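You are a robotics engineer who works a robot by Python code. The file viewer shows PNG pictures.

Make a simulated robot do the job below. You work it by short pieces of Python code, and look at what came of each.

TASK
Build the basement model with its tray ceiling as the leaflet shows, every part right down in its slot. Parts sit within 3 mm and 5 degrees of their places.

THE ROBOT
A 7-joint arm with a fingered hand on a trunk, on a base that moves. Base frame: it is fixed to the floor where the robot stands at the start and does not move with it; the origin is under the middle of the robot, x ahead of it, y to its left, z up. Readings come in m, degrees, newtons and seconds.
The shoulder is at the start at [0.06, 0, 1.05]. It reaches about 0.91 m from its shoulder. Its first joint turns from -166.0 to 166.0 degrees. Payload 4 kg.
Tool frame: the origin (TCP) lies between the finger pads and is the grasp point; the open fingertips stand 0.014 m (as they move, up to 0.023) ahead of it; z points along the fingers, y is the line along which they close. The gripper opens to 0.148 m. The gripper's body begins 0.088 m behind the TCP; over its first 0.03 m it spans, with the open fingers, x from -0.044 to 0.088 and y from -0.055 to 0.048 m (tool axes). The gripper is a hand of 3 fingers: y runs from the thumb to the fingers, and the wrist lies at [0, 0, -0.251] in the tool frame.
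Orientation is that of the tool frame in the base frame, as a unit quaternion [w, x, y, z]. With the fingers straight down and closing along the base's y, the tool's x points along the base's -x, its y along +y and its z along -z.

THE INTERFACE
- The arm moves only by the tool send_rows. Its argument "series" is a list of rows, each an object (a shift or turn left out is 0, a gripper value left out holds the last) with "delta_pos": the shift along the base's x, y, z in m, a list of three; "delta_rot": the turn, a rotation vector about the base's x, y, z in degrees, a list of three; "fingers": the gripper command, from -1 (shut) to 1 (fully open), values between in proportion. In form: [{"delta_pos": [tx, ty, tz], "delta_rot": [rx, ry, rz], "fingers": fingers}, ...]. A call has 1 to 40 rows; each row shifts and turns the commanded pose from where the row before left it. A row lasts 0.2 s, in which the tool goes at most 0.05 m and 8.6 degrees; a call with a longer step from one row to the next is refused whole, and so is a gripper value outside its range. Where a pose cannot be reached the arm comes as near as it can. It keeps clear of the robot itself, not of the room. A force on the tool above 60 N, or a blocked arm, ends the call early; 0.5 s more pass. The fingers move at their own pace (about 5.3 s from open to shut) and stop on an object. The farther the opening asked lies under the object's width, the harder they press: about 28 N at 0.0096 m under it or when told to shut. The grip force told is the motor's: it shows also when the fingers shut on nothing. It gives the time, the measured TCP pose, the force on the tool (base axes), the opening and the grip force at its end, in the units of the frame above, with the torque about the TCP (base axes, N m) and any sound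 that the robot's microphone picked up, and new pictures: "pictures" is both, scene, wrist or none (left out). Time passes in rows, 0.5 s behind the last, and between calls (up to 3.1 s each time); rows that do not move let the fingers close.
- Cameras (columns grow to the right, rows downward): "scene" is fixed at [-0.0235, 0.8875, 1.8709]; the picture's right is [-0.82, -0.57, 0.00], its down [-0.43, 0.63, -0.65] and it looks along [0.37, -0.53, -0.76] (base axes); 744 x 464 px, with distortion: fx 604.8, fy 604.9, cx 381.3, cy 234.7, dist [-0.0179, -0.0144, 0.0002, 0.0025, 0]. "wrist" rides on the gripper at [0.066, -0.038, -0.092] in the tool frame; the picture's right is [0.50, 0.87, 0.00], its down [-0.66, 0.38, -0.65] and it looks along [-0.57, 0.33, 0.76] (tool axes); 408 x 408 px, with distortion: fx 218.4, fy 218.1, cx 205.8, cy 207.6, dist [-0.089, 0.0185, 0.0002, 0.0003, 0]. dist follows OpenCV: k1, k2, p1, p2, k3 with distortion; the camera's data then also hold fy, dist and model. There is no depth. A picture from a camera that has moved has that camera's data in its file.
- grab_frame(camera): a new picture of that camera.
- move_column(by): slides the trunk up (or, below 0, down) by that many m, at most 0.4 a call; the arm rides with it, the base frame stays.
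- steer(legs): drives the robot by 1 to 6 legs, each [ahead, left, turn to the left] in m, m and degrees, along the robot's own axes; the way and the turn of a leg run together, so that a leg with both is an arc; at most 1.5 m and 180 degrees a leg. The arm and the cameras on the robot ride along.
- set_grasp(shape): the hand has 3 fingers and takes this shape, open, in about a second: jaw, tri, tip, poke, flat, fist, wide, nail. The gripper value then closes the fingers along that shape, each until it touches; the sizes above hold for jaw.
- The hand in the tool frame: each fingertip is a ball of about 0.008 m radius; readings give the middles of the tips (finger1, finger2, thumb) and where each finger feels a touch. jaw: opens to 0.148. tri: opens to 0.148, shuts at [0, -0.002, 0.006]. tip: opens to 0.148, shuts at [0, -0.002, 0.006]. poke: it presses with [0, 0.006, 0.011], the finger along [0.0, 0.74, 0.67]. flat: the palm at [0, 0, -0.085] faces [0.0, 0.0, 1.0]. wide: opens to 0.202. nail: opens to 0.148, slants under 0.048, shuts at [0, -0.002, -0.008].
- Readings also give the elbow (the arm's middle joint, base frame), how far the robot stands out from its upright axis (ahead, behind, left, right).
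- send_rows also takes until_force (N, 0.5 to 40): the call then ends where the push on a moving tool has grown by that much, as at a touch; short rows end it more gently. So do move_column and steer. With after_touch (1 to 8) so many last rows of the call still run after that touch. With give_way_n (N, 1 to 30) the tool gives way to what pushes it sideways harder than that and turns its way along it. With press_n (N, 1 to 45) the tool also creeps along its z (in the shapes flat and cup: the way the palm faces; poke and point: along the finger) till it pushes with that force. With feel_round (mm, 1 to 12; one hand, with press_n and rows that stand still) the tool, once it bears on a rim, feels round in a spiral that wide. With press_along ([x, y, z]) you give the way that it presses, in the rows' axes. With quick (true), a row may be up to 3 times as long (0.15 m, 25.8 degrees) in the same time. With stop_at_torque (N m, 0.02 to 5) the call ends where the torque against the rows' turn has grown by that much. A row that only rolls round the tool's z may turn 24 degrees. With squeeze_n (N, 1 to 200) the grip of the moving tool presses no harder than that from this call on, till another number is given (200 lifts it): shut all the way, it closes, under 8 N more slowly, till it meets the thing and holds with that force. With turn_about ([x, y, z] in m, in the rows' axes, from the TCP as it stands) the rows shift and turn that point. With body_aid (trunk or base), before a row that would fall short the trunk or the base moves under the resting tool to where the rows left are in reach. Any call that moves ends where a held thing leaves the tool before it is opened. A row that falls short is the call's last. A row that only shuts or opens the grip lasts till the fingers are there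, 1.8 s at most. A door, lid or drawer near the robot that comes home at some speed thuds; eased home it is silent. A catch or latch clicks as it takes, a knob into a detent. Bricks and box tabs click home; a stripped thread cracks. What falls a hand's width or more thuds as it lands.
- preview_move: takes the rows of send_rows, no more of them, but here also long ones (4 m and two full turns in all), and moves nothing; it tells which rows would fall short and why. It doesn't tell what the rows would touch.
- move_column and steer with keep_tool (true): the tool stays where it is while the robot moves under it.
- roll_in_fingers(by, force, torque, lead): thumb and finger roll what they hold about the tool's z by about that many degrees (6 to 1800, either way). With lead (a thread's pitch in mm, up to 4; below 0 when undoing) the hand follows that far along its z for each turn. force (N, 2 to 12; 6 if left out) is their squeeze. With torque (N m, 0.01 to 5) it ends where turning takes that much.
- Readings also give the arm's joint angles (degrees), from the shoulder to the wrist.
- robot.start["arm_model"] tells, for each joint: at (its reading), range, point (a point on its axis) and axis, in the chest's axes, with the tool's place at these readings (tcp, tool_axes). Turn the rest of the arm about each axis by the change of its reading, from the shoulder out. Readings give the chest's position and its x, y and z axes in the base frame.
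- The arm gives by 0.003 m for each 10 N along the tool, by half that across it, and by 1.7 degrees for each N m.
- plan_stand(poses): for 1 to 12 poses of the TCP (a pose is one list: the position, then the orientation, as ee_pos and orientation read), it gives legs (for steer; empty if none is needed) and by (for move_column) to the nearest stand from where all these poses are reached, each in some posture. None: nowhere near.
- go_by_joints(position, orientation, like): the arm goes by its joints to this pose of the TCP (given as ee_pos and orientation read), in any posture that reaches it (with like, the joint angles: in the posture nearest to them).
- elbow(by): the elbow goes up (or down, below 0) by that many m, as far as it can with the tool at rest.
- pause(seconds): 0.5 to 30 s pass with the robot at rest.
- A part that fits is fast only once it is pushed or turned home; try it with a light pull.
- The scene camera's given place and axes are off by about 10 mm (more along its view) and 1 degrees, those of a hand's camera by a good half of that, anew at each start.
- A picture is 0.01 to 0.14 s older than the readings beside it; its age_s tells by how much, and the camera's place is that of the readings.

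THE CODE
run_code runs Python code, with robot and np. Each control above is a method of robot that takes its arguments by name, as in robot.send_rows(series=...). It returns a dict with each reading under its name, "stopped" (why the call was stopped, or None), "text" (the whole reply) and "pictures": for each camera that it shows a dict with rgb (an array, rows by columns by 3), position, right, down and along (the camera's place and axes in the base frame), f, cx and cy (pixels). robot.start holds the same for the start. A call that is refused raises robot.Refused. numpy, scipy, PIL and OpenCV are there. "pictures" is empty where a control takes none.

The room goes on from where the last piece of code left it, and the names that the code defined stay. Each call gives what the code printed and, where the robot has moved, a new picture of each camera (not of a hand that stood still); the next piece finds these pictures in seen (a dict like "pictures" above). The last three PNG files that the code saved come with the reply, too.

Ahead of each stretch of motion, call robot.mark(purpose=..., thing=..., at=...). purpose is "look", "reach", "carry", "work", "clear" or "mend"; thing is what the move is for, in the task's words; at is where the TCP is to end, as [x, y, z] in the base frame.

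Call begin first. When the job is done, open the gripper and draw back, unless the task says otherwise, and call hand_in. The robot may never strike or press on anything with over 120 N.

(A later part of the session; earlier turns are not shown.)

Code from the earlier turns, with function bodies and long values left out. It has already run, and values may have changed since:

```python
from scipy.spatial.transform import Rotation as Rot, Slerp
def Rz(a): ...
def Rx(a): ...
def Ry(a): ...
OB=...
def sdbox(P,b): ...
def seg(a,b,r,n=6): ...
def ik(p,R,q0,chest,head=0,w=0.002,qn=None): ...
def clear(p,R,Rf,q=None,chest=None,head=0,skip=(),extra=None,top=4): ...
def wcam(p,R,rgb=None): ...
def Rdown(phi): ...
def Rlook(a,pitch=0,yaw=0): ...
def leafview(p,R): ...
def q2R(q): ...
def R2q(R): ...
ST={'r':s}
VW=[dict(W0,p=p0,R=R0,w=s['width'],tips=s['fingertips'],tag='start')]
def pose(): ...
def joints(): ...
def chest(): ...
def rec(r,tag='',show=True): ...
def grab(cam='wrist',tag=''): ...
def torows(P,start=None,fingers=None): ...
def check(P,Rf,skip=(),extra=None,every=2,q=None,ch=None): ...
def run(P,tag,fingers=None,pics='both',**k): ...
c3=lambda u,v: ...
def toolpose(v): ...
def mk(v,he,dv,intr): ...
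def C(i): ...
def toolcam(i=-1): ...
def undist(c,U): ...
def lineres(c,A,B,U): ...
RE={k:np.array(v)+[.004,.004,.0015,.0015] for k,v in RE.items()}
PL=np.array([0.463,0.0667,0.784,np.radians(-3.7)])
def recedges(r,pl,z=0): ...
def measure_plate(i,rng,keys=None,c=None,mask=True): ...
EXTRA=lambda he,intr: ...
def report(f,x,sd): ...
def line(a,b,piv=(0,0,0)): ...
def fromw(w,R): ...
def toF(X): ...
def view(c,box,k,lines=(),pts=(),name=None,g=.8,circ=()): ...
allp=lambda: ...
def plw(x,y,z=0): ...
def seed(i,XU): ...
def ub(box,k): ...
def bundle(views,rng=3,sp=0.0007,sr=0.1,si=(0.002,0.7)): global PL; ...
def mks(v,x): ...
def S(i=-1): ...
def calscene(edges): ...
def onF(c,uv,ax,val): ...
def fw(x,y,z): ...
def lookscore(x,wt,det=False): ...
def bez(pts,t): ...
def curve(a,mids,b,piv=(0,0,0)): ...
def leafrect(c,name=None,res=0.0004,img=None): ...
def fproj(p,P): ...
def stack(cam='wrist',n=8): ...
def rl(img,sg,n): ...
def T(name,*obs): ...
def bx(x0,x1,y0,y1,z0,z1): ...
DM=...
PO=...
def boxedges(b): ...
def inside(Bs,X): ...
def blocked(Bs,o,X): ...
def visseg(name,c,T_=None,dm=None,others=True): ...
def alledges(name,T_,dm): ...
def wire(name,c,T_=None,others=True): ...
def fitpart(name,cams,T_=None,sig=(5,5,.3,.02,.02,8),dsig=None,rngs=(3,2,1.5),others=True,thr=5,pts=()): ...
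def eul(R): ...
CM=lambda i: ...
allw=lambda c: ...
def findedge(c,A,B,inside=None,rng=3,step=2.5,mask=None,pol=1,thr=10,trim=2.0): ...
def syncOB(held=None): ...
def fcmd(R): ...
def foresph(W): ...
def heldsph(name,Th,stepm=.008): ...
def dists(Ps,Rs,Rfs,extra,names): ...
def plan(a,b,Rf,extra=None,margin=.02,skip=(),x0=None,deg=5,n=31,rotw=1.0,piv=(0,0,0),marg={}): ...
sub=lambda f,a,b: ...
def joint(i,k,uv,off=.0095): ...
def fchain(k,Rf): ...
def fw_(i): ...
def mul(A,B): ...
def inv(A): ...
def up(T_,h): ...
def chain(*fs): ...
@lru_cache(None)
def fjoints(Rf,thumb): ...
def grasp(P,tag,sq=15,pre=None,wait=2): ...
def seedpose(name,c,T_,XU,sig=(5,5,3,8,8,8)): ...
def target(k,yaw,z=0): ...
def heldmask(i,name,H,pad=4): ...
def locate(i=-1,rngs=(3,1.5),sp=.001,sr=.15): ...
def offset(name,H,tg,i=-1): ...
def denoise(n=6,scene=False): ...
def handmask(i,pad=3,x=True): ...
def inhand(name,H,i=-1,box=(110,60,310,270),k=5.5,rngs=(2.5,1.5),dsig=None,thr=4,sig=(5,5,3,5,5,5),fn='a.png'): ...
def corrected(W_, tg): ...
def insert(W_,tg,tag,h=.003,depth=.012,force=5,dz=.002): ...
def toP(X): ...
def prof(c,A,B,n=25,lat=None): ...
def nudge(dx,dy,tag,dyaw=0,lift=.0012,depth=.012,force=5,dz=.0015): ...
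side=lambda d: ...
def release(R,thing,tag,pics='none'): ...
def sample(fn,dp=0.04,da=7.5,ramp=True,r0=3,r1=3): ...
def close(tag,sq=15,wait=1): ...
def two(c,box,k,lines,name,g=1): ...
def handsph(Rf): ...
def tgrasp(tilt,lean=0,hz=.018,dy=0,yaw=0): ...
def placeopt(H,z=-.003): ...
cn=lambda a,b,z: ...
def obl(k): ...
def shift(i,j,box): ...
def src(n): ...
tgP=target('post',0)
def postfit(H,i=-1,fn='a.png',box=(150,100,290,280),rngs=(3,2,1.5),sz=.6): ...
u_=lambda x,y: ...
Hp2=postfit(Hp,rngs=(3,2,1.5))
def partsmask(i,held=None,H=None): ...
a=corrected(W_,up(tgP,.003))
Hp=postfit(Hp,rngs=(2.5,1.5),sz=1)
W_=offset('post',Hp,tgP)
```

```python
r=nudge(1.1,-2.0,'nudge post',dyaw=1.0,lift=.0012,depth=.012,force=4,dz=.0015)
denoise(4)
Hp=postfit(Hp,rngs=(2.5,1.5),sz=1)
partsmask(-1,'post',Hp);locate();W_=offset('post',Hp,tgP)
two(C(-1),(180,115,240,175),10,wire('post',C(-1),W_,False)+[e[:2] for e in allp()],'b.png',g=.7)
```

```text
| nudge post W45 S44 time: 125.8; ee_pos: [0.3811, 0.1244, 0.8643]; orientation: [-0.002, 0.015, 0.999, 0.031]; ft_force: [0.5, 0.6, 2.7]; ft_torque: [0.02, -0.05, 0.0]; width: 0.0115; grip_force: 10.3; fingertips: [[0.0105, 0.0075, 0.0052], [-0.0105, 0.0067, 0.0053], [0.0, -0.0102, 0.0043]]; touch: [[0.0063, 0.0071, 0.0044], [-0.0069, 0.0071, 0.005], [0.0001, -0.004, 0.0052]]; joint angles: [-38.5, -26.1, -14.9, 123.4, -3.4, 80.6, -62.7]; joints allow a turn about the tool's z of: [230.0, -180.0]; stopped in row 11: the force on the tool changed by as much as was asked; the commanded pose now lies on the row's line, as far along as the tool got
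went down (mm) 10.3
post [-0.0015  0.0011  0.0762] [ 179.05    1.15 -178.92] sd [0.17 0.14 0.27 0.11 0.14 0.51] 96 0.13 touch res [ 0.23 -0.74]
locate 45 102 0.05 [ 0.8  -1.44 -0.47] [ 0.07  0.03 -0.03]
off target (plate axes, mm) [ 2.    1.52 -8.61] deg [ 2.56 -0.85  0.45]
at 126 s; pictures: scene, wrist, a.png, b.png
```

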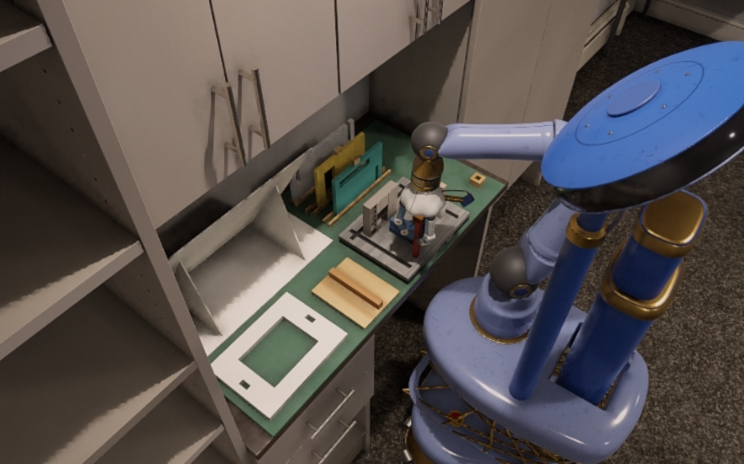

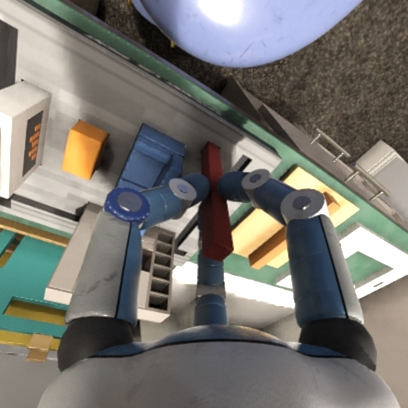

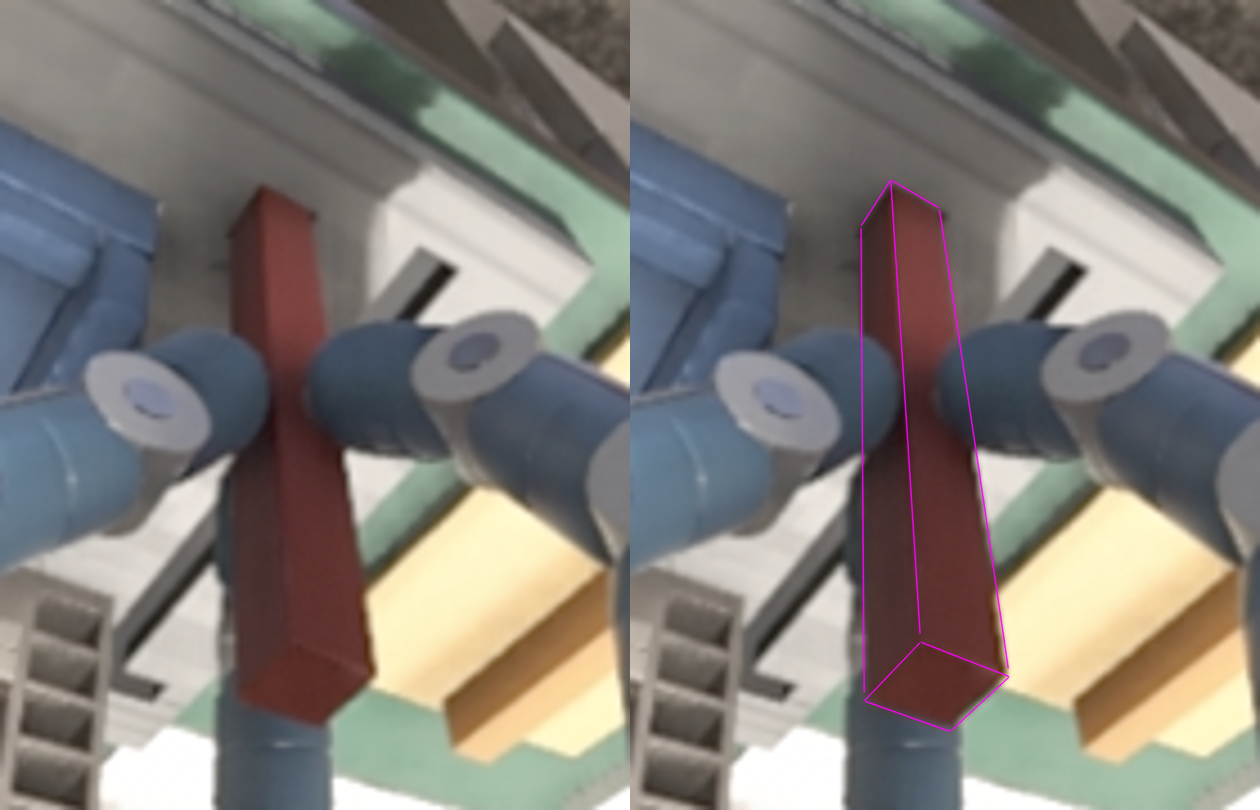

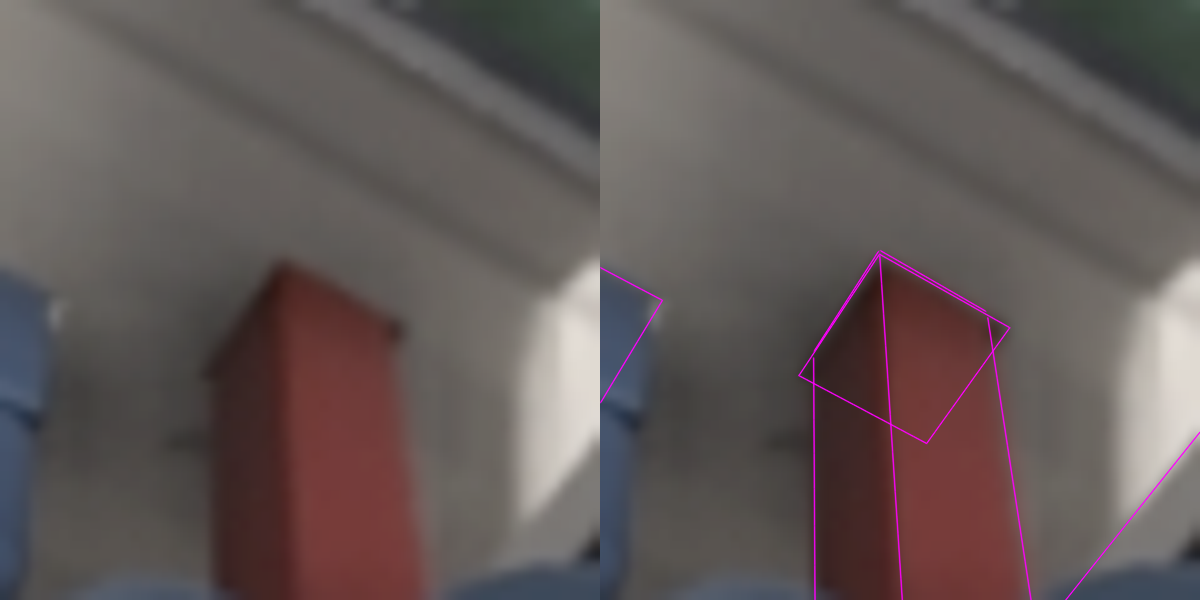

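```python
PO['post']=(target('post',0,-.0095)[0],PO['post'][1]);
DM['teal']=DM['yellow'].copy();PO['teal']=(np.r_[PO['teal'][0][:2],.7745],PO['teal'][1])
syncOB()
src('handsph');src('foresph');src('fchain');print(OB['rack'],OB['cab'],chest())
def wallgrasp(y,z,th,off=.005):
    R=Rx(th)@Rdown(90);return (np.array([0,y,z])-.005*R[:,2]+off*R[:,1],R)
gG=wallgrasp(0,.1192-.0105,25)
Gg=mul(PO['grey'],gG);print(toF(Gg[0]))
a=up(pose(),.0)
fnG=plan(a,Gg,lambda t:.032 if t<.5 else .026,margin=.018,x0=[-.01,0,.08,0,-.06,0],deg=7,n=45,marg={'grey':.009,'post':.012,'yellow':.014},rotw=1.5)
P=sample(fnG);print(len(P));check(P,.026)
```

```text
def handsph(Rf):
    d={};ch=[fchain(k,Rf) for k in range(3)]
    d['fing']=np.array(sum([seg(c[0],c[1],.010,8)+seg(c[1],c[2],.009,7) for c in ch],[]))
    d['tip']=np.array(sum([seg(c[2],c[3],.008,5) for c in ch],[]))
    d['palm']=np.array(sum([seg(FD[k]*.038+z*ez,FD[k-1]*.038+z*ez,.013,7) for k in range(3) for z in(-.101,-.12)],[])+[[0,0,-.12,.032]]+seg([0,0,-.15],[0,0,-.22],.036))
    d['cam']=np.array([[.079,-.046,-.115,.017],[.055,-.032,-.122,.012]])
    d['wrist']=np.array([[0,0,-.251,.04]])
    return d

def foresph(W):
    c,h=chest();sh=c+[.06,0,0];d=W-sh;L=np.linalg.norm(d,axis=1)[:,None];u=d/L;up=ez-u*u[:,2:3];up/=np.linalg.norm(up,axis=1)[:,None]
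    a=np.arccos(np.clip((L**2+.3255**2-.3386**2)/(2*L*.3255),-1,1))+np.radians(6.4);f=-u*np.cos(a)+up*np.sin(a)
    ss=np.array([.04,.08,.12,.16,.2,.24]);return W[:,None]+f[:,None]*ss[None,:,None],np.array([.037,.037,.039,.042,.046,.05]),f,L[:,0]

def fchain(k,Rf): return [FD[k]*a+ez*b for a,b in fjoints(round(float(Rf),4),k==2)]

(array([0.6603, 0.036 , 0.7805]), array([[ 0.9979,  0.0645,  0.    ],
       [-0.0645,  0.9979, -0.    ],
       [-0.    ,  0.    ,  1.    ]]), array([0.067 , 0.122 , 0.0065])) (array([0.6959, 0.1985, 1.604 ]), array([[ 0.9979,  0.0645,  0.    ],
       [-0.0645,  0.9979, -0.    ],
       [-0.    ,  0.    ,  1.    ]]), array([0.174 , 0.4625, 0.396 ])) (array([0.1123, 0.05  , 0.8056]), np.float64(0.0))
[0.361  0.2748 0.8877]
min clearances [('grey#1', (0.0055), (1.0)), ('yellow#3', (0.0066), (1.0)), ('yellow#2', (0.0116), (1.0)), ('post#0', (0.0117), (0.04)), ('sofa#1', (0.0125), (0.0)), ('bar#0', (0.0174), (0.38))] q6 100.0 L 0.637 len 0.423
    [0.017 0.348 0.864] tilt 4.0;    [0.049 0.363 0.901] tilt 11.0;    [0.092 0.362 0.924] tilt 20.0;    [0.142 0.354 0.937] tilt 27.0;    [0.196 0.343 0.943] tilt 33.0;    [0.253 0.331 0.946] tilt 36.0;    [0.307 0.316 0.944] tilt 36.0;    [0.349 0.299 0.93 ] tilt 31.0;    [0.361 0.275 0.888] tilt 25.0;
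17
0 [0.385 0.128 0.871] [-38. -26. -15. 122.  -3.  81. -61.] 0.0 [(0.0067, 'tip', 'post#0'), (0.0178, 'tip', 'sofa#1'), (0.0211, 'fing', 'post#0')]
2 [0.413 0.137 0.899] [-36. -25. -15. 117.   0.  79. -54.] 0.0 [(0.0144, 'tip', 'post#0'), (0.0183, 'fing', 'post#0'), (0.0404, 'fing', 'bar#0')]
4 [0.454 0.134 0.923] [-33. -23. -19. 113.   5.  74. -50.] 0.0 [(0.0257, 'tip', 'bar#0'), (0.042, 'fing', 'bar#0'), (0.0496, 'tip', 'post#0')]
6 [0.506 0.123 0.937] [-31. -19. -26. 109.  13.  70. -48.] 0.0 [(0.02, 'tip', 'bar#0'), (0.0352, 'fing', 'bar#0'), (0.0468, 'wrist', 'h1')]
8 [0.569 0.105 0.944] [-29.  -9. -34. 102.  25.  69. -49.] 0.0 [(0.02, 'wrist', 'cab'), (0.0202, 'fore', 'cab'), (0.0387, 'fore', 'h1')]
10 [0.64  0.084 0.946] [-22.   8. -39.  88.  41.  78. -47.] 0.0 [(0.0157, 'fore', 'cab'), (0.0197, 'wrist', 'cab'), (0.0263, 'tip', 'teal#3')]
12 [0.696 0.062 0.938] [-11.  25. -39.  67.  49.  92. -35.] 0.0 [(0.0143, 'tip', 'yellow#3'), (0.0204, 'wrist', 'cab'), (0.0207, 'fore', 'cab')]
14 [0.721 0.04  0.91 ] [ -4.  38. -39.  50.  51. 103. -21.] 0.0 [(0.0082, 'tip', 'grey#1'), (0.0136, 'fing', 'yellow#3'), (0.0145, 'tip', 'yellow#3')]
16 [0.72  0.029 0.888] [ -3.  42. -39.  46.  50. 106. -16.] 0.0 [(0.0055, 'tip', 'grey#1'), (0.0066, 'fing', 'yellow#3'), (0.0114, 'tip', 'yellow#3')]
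at 126 s; pictures: none, as the robot has not moved
```

```python
for Rf in (.026,.022,.018,.014,.012): print(Rf,clear(*Gg,Rf,skip=('grey#1',)))
fnG=plan(pose(),Gg,lambda t:.028,margin=.02,x0=[-.01,0,.08,0,-.07,0],deg=7,n=45,marg={'grey':.011,'post':.012,'yellow':.016,'cab':.03,'h1':.03},rotw=1.5)
P=sample(fnG);print(len(P));check(P,.028,every=1)
for t in (.85,.88,.9,.92,.95): print(t,toF(fnG(t)[0]),eul(fnG(t)[1]))
print(robot.preview_move(series=torows(P))['text'])
```

```text
0.026 [(0.0066, 'fing', 'yellow#3'), (0.0114, 'tip', 'yellow#3'), (0.0116, 'fing', 'yellow#2'), (0.013, 'tip', 'yellow#2')]
0.022 [(0.0089, 'fing', 'yellow#3'), (0.0141, 'fing', 'yellow#2'), (0.0147, 'tip', 'yellow#3'), (0.0161, 'tip', 'yellow#2')]
0.018 [(0.011, 'fing', 'yellow#3'), (0.0165, 'fing', 'yellow#2'), (0.0182, 'tip', 'yellow#3'), (0.0193, 'tip', 'yellow#2')]
0.014 [(0.0135, 'fing', 'yellow#3'), (0.0191, 'fing', 'yellow#2'), (0.0217, 'tip', 'yellow#3'), (0.0228, 'tip', 'yellow#2')]
0.012 [(0.0147, 'fing', 'yellow#3'), (0.0204, 'fing', 'yellow#2'), (0.0236, 'tip', 'yellow#3'), (0.0246, 'tip', 'yellow#2')]
min clearances [('yellow#3', (0.0055), (1.0)), ('grey#1', (0.0065), (1.0)), ('post#0', (0.0089), (0.08)), ('yellow#2', (0.0105), (1.0)), ('sofa#1', (0.0124), (0.0)), ('sofa#3', (0.0235), (0.0))] q6 100.0 L 0.637 len 0.448
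    [0.017 0.348 0.864] tilt 4.0;    [0.042 0.357 0.926] tilt 10.0;    [0.091 0.353 0.945] tilt 16.0;    [0.137 0.347 0.946] tilt 22.0;    [0.172 0.342 0.945] tilt 30.0;    [0.207 0.334 0.951] tilt 39.0;    [0.255 0.319 0.96 ] tilt 47.0;    [0.321 0.297 0.952] tilt 44.0;    [0.361 0.275 0.888] tilt 25.0;
19
0 [0.382 0.127 0.877] [-38. -27. -14. 122.  -3.  82. -61.] 0.0 [(0.0114, 'tip', 'post#0'), (0.0239, 'fing', 'post#0'), (0.0247, 'tip', 'sofa#1')]
1 [0.389 0.131 0.903] [-37. -27. -13. 118.  -2.  83. -57.] 0.0 [(0.0094, 'tip', 'post#0'), (0.0214, 'fing', 'post#0'), (0.0481, 'tip', 'sofa#1')]
2 [0.411 0.131 0.929] [-35. -26. -14. 113.  -1.  83. -54.] 0.0 [(0.0189, 'tip', 'post#0'), (0.0362, 'fing', 'post#0'), (0.0583, 'tip', 'bar#0')]
3 [0.441 0.127 0.942] [-34. -23. -17. 109.   1.  82. -52.] 0.0 [(0.0444, 'tip', 'post#0'), (0.048, 'tip', 'bar#0'), (0.0531, 'fing', 'post#0')]
4 [0.471 0.121 0.946] [-32. -20. -20. 106.   4.  79. -50.] 0.0 [(0.0442, 'tip', 'bar#0'), (0.0515, 'wrist', 'h1'), (0.0516, 'fore', 'h1')]
5 [0.496 0.117 0.946] [-31. -18. -23. 105.   8.  76. -48.] 0.0 [(0.0322, 'tip', 'bar#0'), (0.0368, 'wrist', 'h1'), (0.037, 'fore', 'h1')]
6 [0.516 0.113 0.945] [-30. -16. -25. 105.  11.  72. -46.] 0.0 [(0.0285, 'tip', 'bar#0'), (0.0315, 'wrist', 'h1'), (0.0317, 'fore', 'h1')]
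7 [0.533 0.109 0.945] [-29. -16. -27. 106.  15.  68. -44.] 0.0 [(0.027, 'tip', 'bar#0'), (0.0326, 'fore', 'cab'), (0.0326, 'wrist', 'cab')]
8 [0.548 0.105 0.946] [-28. -16. -29. 107.  19.  64. -42.] 0.0 [(0.0316, 'tip', 'bar#0'), (0.0364, 'wrist', 'cab'), (0.0365, 'fore', 'cab')]
9 [0.565 0.099 0.95 ] [-28. -15. -32. 108.  24.  61. -42.] 0.0 [(0.0402, 'wrist', 'cab'), (0.0403, 'fore', 'cab'), (0.0425, 'tip', 'bar#0')]
10 [0.585 0.092 0.954] [-28. -13. -35. 107.  30.  59. -42.] 0.0 [(0.0411, 'wrist', 'cab'), (0.0412, 'fore', 'cab'), (0.0435, 'tip', 'teal#3')]
11 [0.613 0.081 0.959] [-27.  -8. -39. 104.  39.  61. -44.] 0.0 [(0.0339, 'tip', 'teal#3'), (0.0364, 'tip', 'teal#2'), (0.038, 'wrist', 'cab')]
12 [0.65  0.067 0.96 ] [-22.   3. -42.  96.  49.  68. -43.] 0.0 [(0.0317, 'tip', 'teal#3'), (0.0331, 'fing', 'teal#3'), (0.0333, 'fore', 'cab')]
13 [0.682 0.054 0.952] [-16.  14. -42.  85.  53.  78. -39.] 0.0 [(0.0207, 'tip', 'yellow#3'), (0.028, 'fore', 'cab'), (0.0326, 'fing', 'yellow#3')]
14 [0.703 0.044 0.939] [-11.  23. -42.  74.  54.  87. -33.] 0.0 [(0.0132, 'tip', 'yellow#3'), (0.0224, 'fing', 'yellow#3'), (0.0253, 'tip', 'grey#1')]
15 [0.714 0.037 0.924] [ -8.  30. -41.  64.  53.  94. -27.] 0.0 [(0.0119, 'tip', 'grey#1'), (0.0122, 'tip', 'yellow#3'), (0.0139, 'fing', 'yellow#3')]
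16 [0.72  0.032 0.906] [ -5.  37. -41.  55.  52. 101. -21.] 0.0 [(0.0077, 'tip', 'grey#1'), (0.0087, 'fing', 'yellow#3'), (0.0097, 'tip', 'yellow#3')]
17 [0.72  0.03  0.894] [ -4.  41. -41.  49.  51. 105. -18.] 0.0 [(0.0064, 'fing', 'yellow#3'), (0.0074, 'tip', 'grey#1'), (0.0092, 'tip', 'yellow#3')]
18 [0.72  0.029 0.888] [ -4.  43. -41.  46.  51. 107. -16.] 0.0 [(0.0055, 'fing', 'yellow#3'), (0.0065, 'tip', 'grey#1'), (0.0097, 'tip', 'yellow#3')]
0.85 [0.308  0.3018 0.9565] [142.88 -28.79 107.32]
0.88 [0.3241 0.2961 0.951 ] [147.27 -30.42 104.3 ]
0.9 [0.3342 0.2923 0.9456] [151.07 -31.1  101.9 ]
0.92 [0.3433 0.2885 0.9384] [155.61 -31.33  99.18]
0.95 [0.3544 0.283  0.924 ] [163.73 -30.53  94.6 ]
every row is in reach
fingertips at the last pose, as now bent (base frame): [[0.728, 0.04, 0.887], [0.727, 0.02, 0.878], [0.71, 0.031, 0.883]]
at 126 s; pictures: scene, wrist
```

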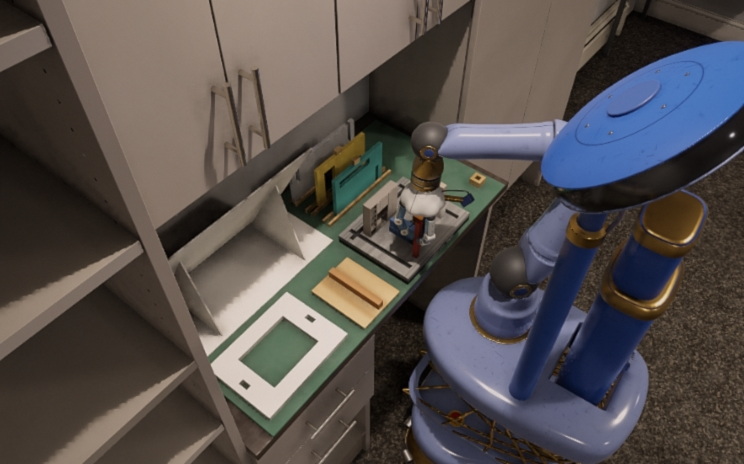

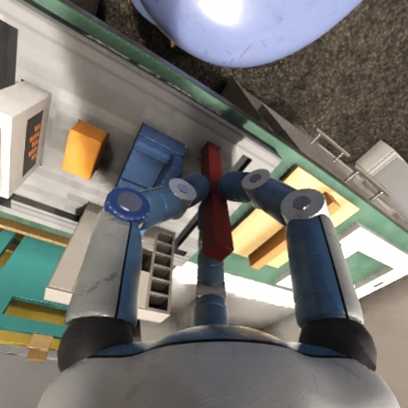

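```python
r=release(.028,'post','release post',pics='both')
denoise(3)
c=C(-1);partsmask(-1);locate();c=C(-1)
Tq,_=fitpart('post',[(c,None)],PO['post'],sig=(.7,.7,1.5,2,2,5),rngs=(3,2,1.5))
print(toP(Tq[0]),eul(Tq[1]))
two(c,(150,100,290,280),4.5,wire('post',c,Tq),'a.png',g=.65)
```

```text
| release post W46 S45 time: 127.1; ee_pos: [0.3812, 0.1244, 0.8638]; orientation: [-0.002, 0.015, 0.999, 0.031]; ft_force: [-0.2, -0.8, -0.1]; mean force: [-0.09, 0.26, 0.69]; ft_torque: [-0.01, 0.03, 0.02]; width: 0.0397; grip_force: 0.0; fingertips: [[0.023, 0.0143, 0.0065], [-0.0237, 0.0143, 0.0058], [0.0, -0.0286, 0.0059]]; joint angles: [-38.5, -26.1, -14.9, 123.4, -3.4, 80.5, -62.7]; joints allow a turn about the tool's z of: [230.0, -180.0]
locate 46 93 0.05 [ 0.74 -1.44 -0.47] [ 0.06  0.02 -0.04]
post d [-0.29 -0.38 -0.36 -0.39  0.43 -1.32] sd [0.44 0.33 0.31 0.23 0.29 0.37] n [(129, np.float64(0.16))] dims 
[-0.076   0.0615 -0.0099] [-0.42  0.4  -4.73]
at 127 s; pictures: scene, wrist, a.png
```

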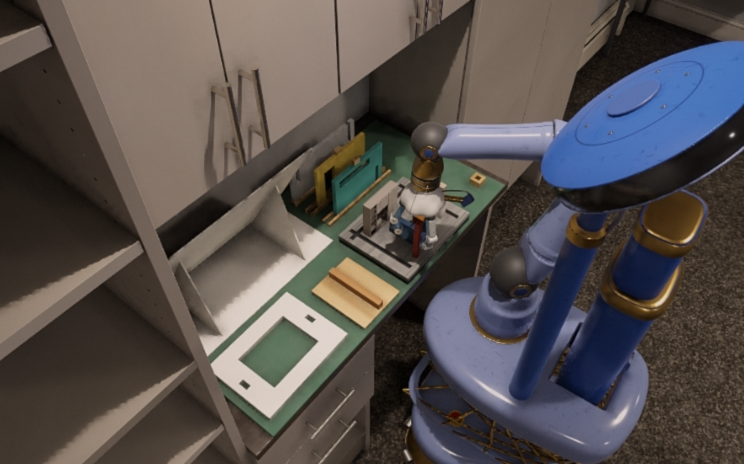

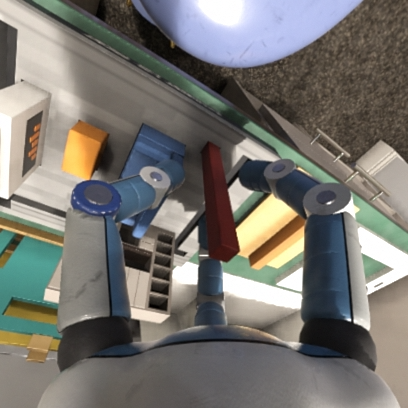

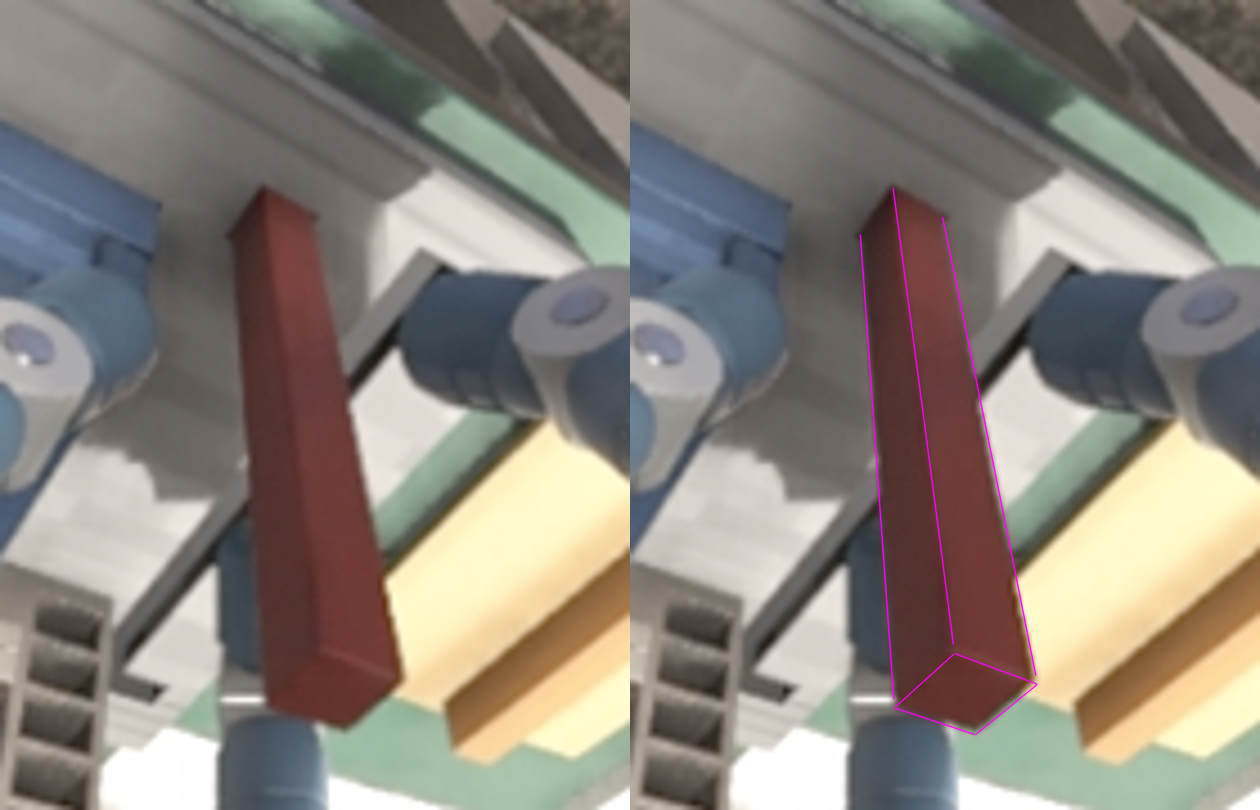

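```python
PO['post']=Tq;syncOB()
a=up(pose(),.03);a=(a[0]+[.0005,.003,0],a[1])
fnG=plan(a,Gg,lambda t:.028,margin=.02,x0=[-.01,0,.06,0,-.07,0],deg=7,n=45,marg={'grey':.011,'post':.014,'yellow':.016,'cab':.03,'h1':.03},rotw=1.5)
P1=sample(line(pose(),a),dp=.02,r0=3,r1=1);P2=sample(sub(fnG,0,.9),r0=2,r1=4)
check(P1+P2,.028,every=1)
robot.mark(purpose='reach',thing='back wall',at=Gg[0].tolist())
r=run(P1+P2,'to grey')
denoise(5,True)
c=C(-1)
view(c,(0,0,408,408),2.6,wire('grey',c)+wire('yellow',c)+wire('teal',c),name='a.png',g=.7)
view(S(-1),(250,60,550,300),4,name='b.png')
```

```text
min clearances [('yellow#3', (0.0055), (1.0)), ('grey#1', (0.0065), (1.0)), ('yellow#2', (0.0105), (1.0)), ('post#0', (0.011), (0.05)), ('bar#0', (0.026), (0.46)), ('teal#3', (0.027), (0.76))] q6 100.0 L 0.637 len 0.422
    [0.017 0.351 0.894] tilt 4.0;    [0.042 0.354 0.932] tilt 9.0;    [0.091 0.347 0.943] tilt 15.0;    [0.139 0.339 0.944] tilt 23.0;    [0.179 0.331 0.945] tilt 32.0;    [0.219 0.323 0.95 ] tilt 40.0;    [0.27  0.312 0.955] tilt 44.0;    [0.33  0.296 0.946] tilt 42.0;    [0.361 0.275 0.888] tilt 25.0;
0 [0.381 0.125 0.869] [-39. -26. -15. 123.  -3.  81. -63.] 0.0 [(0.0112, 'tip', 'post#0'), (0.0166, 'tip', 'sofa#1'), (0.0253, 'fing', 'post#0')]
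1 [0.381 0.126 0.879] [-39. -26. -15. 121.  -3.  83. -63.] 0.0 [(0.0116, 'tip', 'post#0'), (0.0256, 'fing', 'post#0'), (0.0264, 'tip', 'sofa#1')]
2 [0.382 0.127 0.894] [-39. -26. -14. 118.  -3.  86. -62.] 0.0 [(0.0122, 'tip', 'post#0'), (0.0243, 'fing', 'post#0'), (0.0411, 'tip', 'sofa#1')]
3 [0.384 0.13  0.909] [-38. -26. -14. 116.  -2.  87. -59.] 0.0 [(0.0116, 'tip', 'post#0'), (0.0263, 'fing', 'post#0'), (0.0558, 'tip', 'sofa#1')]
4 [0.401 0.13  0.929] [-36. -25. -15. 112.  -1.  87. -56.] 0.0 [(0.0169, 'tip', 'post#0'), (0.0363, 'fing', 'post#0'), (0.0659, 'tip', 'bar#0')]
5 [0.426 0.125 0.939] [-35. -23. -17. 109.   1.  85. -53.] 0.0 [(0.0308, 'tip', 'post#0'), (0.0449, 'fing', 'post#0'), (0.0521, 'tip', 'bar#0')]
6 [0.453 0.119 0.943] [-33. -21. -20. 107.   3.  81. -51.] 0.0 [(0.0435, 'tip', 'bar#0'), (0.0537, 'tip', 'post#0'), (0.059, 'wrist', 'h1')]
7 [0.478 0.113 0.944] [-32. -20. -22. 106.   5.  78. -50.] 0.0 [(0.0373, 'tip', 'bar#0'), (0.0435, 'wrist', 'h1'), (0.0436, 'fore', 'h1')]
8 [0.501 0.108 0.944] [-30. -18. -25. 106.   9.  74. -48.] 0.0 [(0.0282, 'tip', 'bar#0'), (0.0342, 'wrist', 'h1'), (0.0344, 'fore', 'h1')]
9 [0.521 0.103 0.944] [-29. -17. -27. 106.  13.  71. -47.] 0.0 [(0.0264, 'tip', 'bar#0'), (0.0318, 'wrist', 'h1'), (0.032, 'fore', 'h1')]
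10 [0.539 0.098 0.945] [-29. -15. -30. 106.  17.  68. -46.] 0.0 [(0.0272, 'tip', 'bar#0'), (0.0327, 'wrist', 'cab'), (0.0328, 'fore', 'cab')]
11 [0.557 0.093 0.946] [-28. -13. -34. 106.  23.  66. -46.] 0.0 [(0.0315, 'wrist', 'cab'), (0.0316, 'fore', 'cab'), (0.0358, 'tip', 'bar#0')]
12 [0.576 0.088 0.949] [-28. -10. -37. 104.  30.  67. -46.] 0.0 [(0.0302, 'wrist', 'cab'), (0.0303, 'fore', 'cab'), (0.0368, 'tip', 'teal#3')]
13 [0.6   0.081 0.952] [-26.  -4. -41. 101.  39.  70. -47.] 0.0 [(0.0303, 'wrist', 'cab'), (0.0305, 'fore', 'cab'), (0.0344, 'tip', 'teal#3')]
14 [0.628 0.073 0.955] [-22.   4. -43.  95.  47.  76. -46.] 0.0 [(0.0271, 'tip', 'teal#3'), (0.0296, 'fore', 'cab'), (0.0326, 'fing', 'teal#3')]
15 [0.661 0.063 0.954] [-15.  14. -43.  85.  54.  85. -42.] 0.0 [(0.0277, 'fore', 'cab'), (0.0312, 'tip', 'yellow#3'), (0.0324, 'tip', 'teal#3')]
16 [0.684 0.055 0.949] [-11.  22. -42.  76.  57.  91. -37.] 0.0 [(0.0206, 'tip', 'yellow#3'), (0.0304, 'fore', 'cab'), (0.0328, 'tip', 'yellow#2')]
17 [0.696 0.05  0.943] [ -9.  26. -42.  70.  58.  95. -33.] 0.0 [(0.0163, 'tip', 'yellow#3'), (0.0276, 'tip', 'grey#1'), (0.0282, 'fing', 'yellow#3')]
18 [0.701 0.047 0.94 ] [ -8.  28. -42.  67.  58.  96. -31.] 0.0 [(0.0149, 'tip', 'yellow#3'), (0.0238, 'tip', 'grey#1'), (0.0262, 'fing', 'yellow#3')]
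| to grey W47 S46 time: 131.5; ee_pos: [0.7022, 0.0455, 0.9404]; orientation: [-0.12, 0.642, 0.69, 0.312]; ft_force: [0.2, 0.1, 0.7]; ft_torque: [-0.01, 0.01, 0.01]; width: 0.0399; grip_force: 0.1; fingertips: [[0.023, 0.0143, 0.0065], [-0.0237, 0.0143, 0.0058], [0.0, -0.0286, 0.0059]]; joint angles: [-9.9, 29.4, -46.1, 66.0, 59.7, 97.9, -31.8]; joints allow a turn about the tool's z of: [210.0, -140.0]
at 131 s; pictures: scene, wrist, a.png, b.png
```

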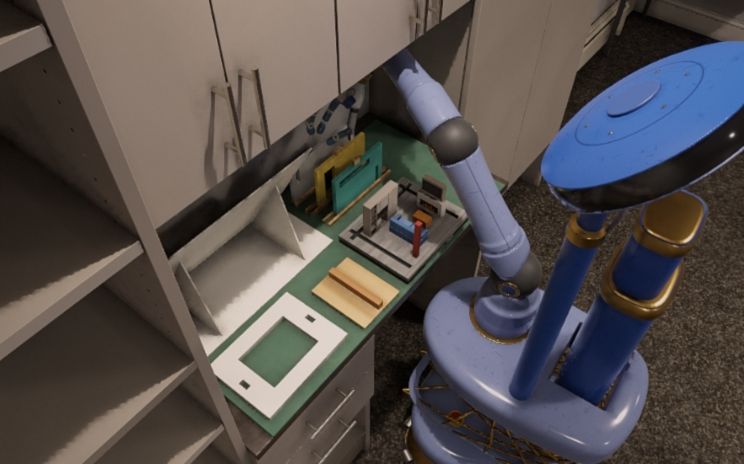

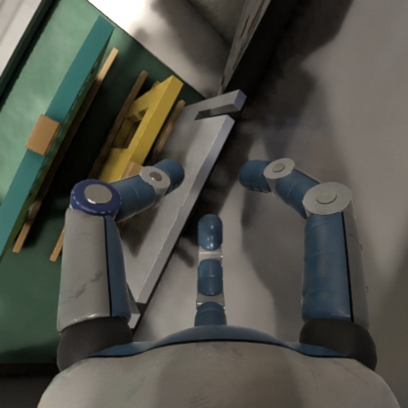

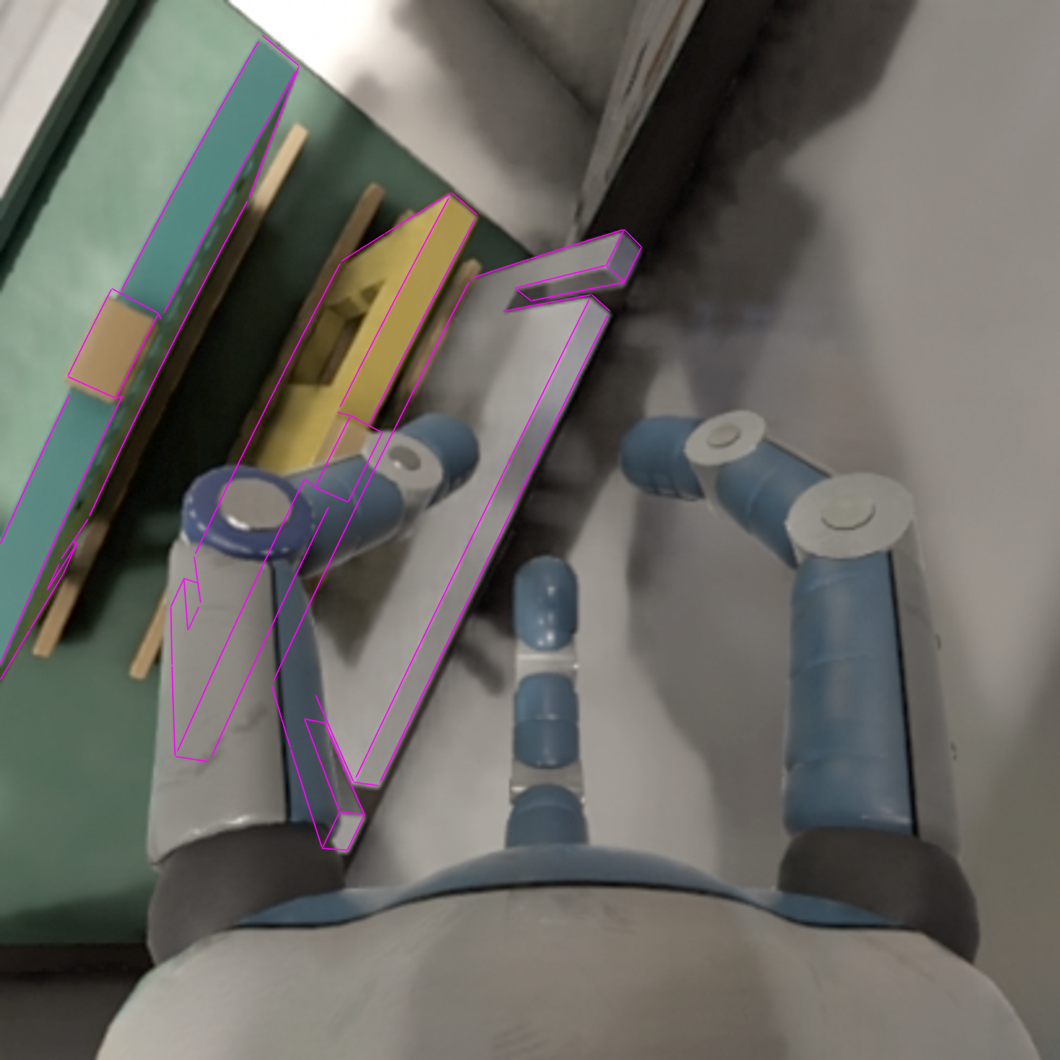

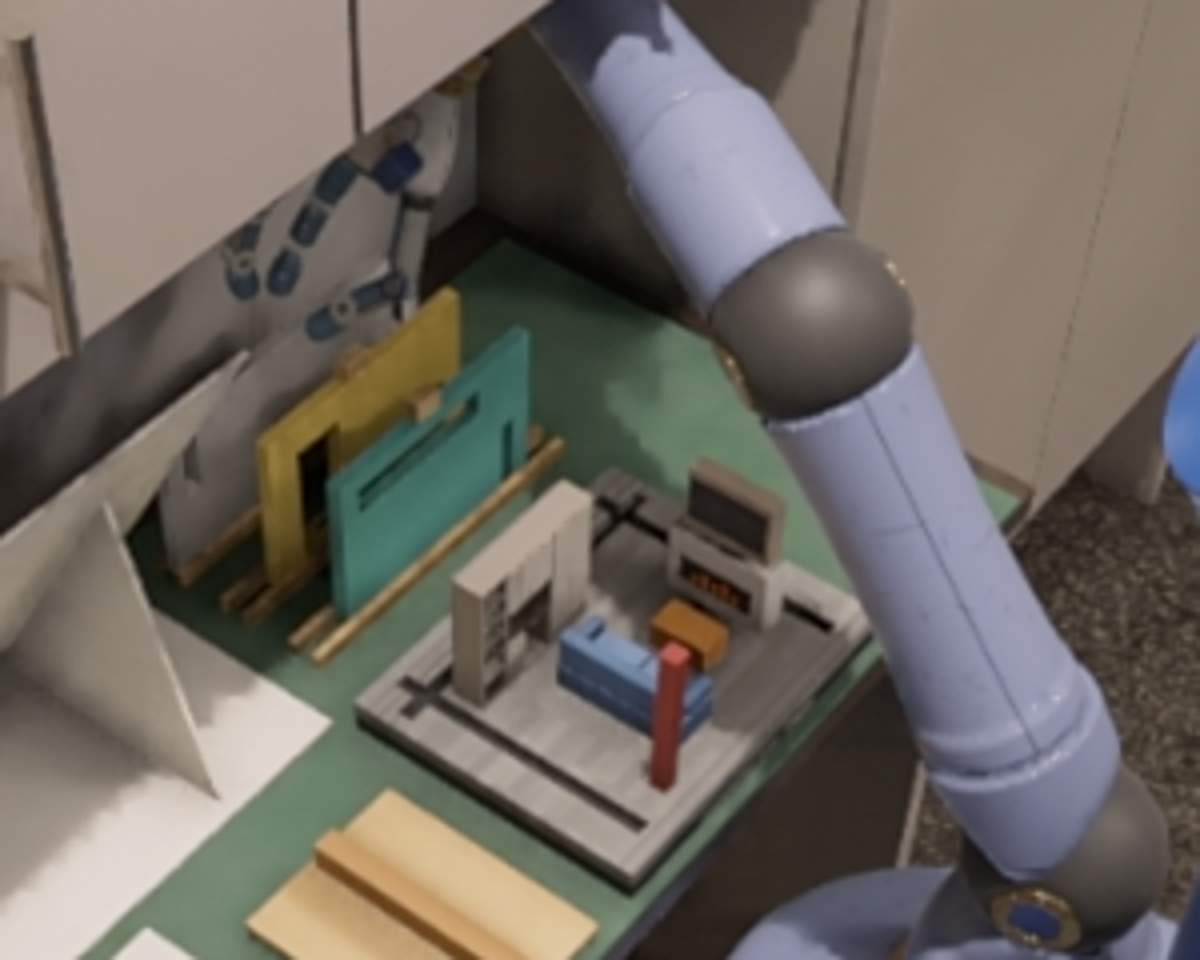

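```python
c=C(-1);m=handmask(-1,1)
Tg,dg=fitpart('grey',[(c,m)],sig=(3,3,3,.3,1.5,1),dsig=[.5,.01,1,.5,.5,1],rngs=(2.5,1.5),thr=3)
Ty,dy=fitpart('yellow',[(c,m)],sig=(3,3,3,.3,1.5,1),dsig=[.5,.01,.01,.01,.01,.01,1,1,1],rngs=(2.5,1.5),thr=3)
Tt,dt=fitpart('teal',[(c,m)],sig=(3,3,3,.3,1.5,1),dsig=[.5,.01,.01,.01,.01,.01,1,1,1],rngs=(2.5,1.5),thr=3)
print(pose()[0]-c['pt'],np.degrees(Rot.from_matrix(pose()[1]@c['Rt'].T).as_rotvec()))
two(c,(100,70,270,340),3.8,wire('grey',c,Tg),'a.png',g=.7)
print(toF(Tg[0]+Tg[1]@[0,0,dg[2]]),eul(Tg[1]))
```

```text
grey d [ 1.71 -0.55  0.96  0.45 -0.57  0.3 ] sd [0.35 0.19 0.85 0.18 0.16 0.11] n [(267, np.float64(0.1))] dims [  9.  227.9 118.2  94.4  11.3  57.9]
yellow d [ 1.75 -1.73  1.61 -0.12 -0.86  0.13] sd [0.32 0.76 1.66 0.23 0.1  0.09] n [(128, np.float64(0.11))] dims [  9.  173.6 119.4 -67.1  11.1  61.1   7.8  19.9  14.4]
teal d [ 0.39 -0.8   4.16 -0.07 -0.04  0.  ] sd [0.06 0.42 0.8  0.23 0.03 0.02] n [(280, np.float64(0.09))] dims [  9.4 173.6 119.4 -67.1  11.1  61.1   8.1  20.9  13.3]
[ 0.0006 -0.0009 -0.0002] [-0.0576 -0.0195  0.023 ]
[0.3566 0.2754 0.8937] [ 0.43 -0.51 -2.98]
at 131 s; pictures: a.png
```

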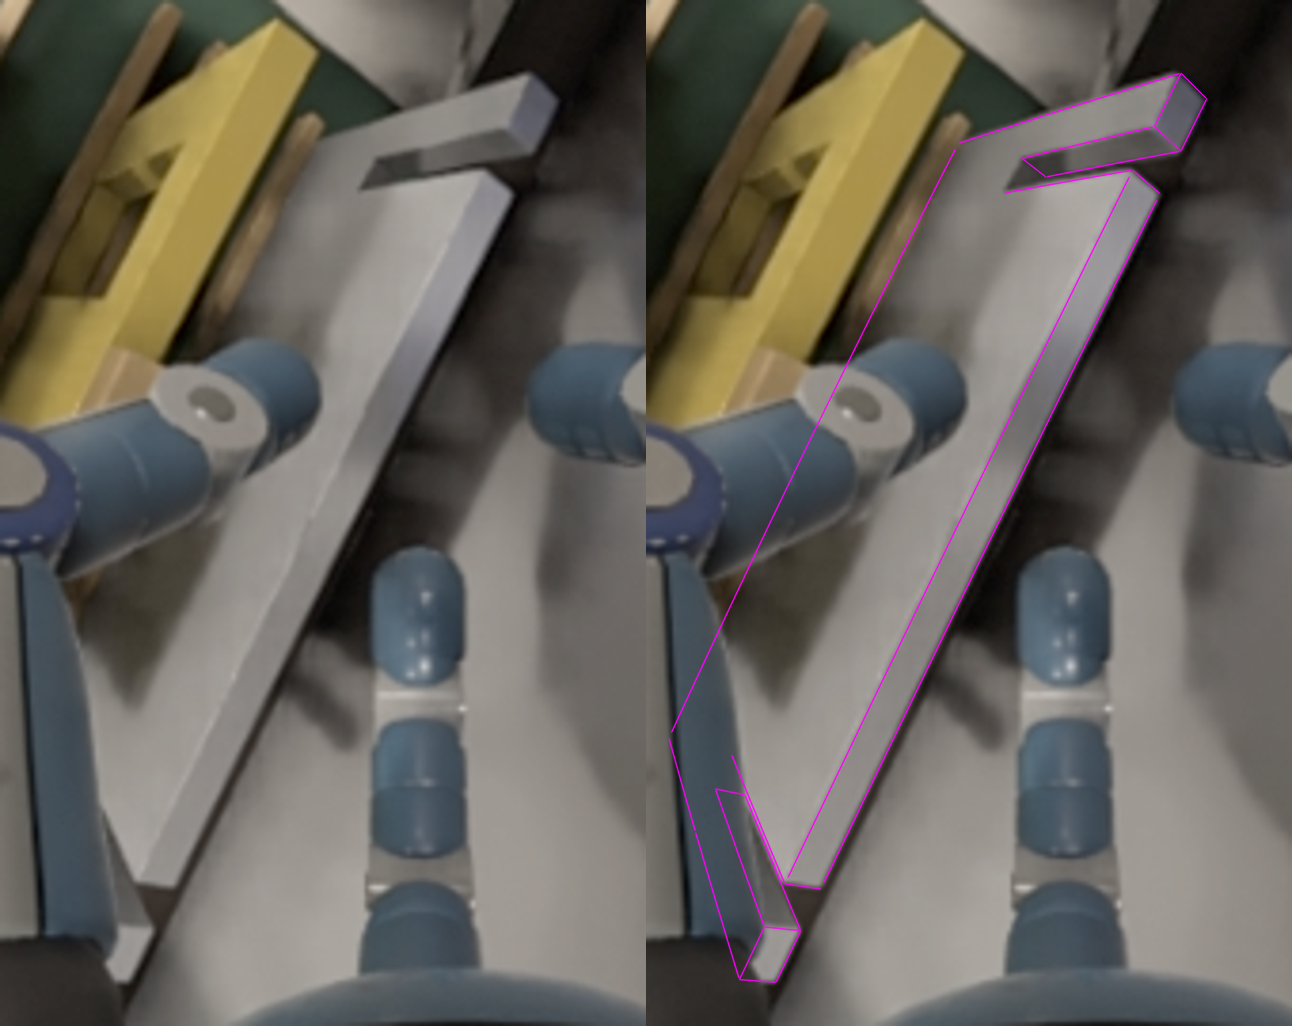

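```python
top=Tg[0]+Tg[1]@[0,0,dg[2]]
DM['grey']=np.array([.009,.2279,.1186,.0944,.0113,.058])
PO['grey']=(top-[0,0,.1186],Rz(-3.1));syncOB()
gG=wallgrasp(0,.1186-.011,25)
Gg=mul(PO['grey'],gG);Gg=(Gg[0]+pose()[0]-c['pt'],Gg[1])
fn=plan(pose(),Gg,.027,margin=.02,x0=[.005,0,.005,0,0,0],deg=4,n=25,marg={'grey':.011,'yellow':.014,'cab':.03},rotw=1.5)
P=sample(fn,dp=.015,da=5);check(P,.027,every=1)
r=run(P,'astride grey',fingers=fcmd(.025))
denoise(4)
c=C(-1);m=handmask(-1,1)
Tg,_=fitpart('grey',[(c,m)],sig=(3,3,3,.5,1.5,1),rngs=(3,2,1.5),thr=3)
H=mul(inv((c['pt'],c['Rt'])),Tg);print([((np.array(t)-H[0])@H[1]*1e3).round(1) for t in ST['r']['fingertips']])
view(c,(0,0,408,408),2.6,wire('grey',c,Tg),name='a.png',g=.7)
```

```text
min clearances [('grey#1', (0.0066), (1.0)), ('yellow#3', (0.0083), (1.0)), ('yellow#2', (0.0116), (1.0)), ('cab', (0.0296), (0.69)), ('grey#0', (0.0333), (1.0)), ('back', (0.0346), (1.0))] q6 103.0 L 0.645 len 0.07
    [0.342 0.29  0.94 ] tilt 39.0;    [0.348 0.289 0.933] tilt 37.0;    [0.353 0.287 0.928] tilt 36.0;    [0.357 0.285 0.925] tilt 34.0;    [0.36  0.281 0.924] tilt 33.0;    [0.362 0.276 0.923] tilt 31.0;    [0.363 0.273 0.919] tilt 29.0;    [0.364 0.271 0.908] tilt 27.0;    [0.362 0.273 0.887] tilt 25.0;
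0 [0.705 0.045 0.937] [ -9.  30. -46.  65.  60.  98. -31.] 0.0 [(0.0148, 'tip', 'yellow#3'), (0.0213, 'tip', 'grey#1'), (0.0242, 'fing', 'yellow#3')]
1 [0.71  0.043 0.931] [ -9.  33. -46.  62.  59. 100. -30.] 0.0 [(0.0143, 'tip', 'yellow#3'), (0.0157, 'tip', 'grey#1'), (0.0194, 'fing', 'yellow#3')]
2 [0.718 0.037 0.925] [ -6.  37. -45.  54.  59. 104. -27.] 0.0 [(0.0138, 'tip', 'grey#1'), (0.0176, 'tip', 'yellow#3'), (0.0192, 'fing', 'yellow#3')]
3 [0.721 0.029 0.922] [ -2.  41. -45.  45.  59. 109. -22.] 0.0 [(0.0142, 'tip', 'grey#1'), (0.0208, 'tip', 'yellow#3'), (0.0229, 'fing', 'yellow#3')]
4 [0.722 0.025 0.913] [ -2.  44. -45.  41.  58. 111. -19.] 0.0 [(0.01, 'tip', 'grey#1'), (0.019, 'tip', 'yellow#3'), (0.0199, 'fing', 'yellow#3')]
5 [0.722 0.025 0.9  ] [ -3.  44. -46.  42.  57. 110. -18.] 0.0 [(0.008, 'tip', 'grey#1'), (0.0139, 'fing', 'yellow#3'), (0.0149, 'tip', 'yellow#3')]
6 [0.721 0.026 0.891] [ -4.  44. -47.  44.  56. 109. -18.] 0.0 [(0.0069, 'tip', 'grey#1'), (0.0102, 'fing', 'yellow#3'), (0.013, 'tip', 'yellow#3')]
7 [0.721 0.027 0.887] [ -5.  44. -47.  45.  55. 109. -18.] 0.0 [(0.0066, 'tip', 'grey#1'), (0.0083, 'fing', 'yellow#3'), (0.0116, 'fing', 'yellow#2')]
| astride grey W48 S47 time: 133.5; ee_pos: [0.7193, 0.0289, 0.8856]; orientation: [-0.148, 0.71, 0.67, 0.158]; ft_force: [0.1, 0.7, 0.0]; ft_torque: [0.0, 0.0, 0.0]; width: 0.0347; grip_force: 0.1; fingertips: [[0.0216, 0.0115, 0.0049], [-0.0219, 0.0119, 0.0058], [0.0003, -0.0255, 0.0062]]; joint angles: [-5.3, 43.4, -46.1, 46.6, 54.2, 107.5, -17.7]; joints allow a turn about the tool's z of: [190.0, -160.0]
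grey d [-0.66  1.55  0.14  0.14  0.35 -0.07] sd [0.07 0.11 0.13 0.1  0.05 0.03] n [(410, np.float64(0.16))] dims 
[array([ 15.6,  19.4, 115.6]), array([ 16. , -19.6,  96.5]), array([-21.4,   0.8, 105.2])]
at 133 s; pictures: scene, wrist, a.png
```

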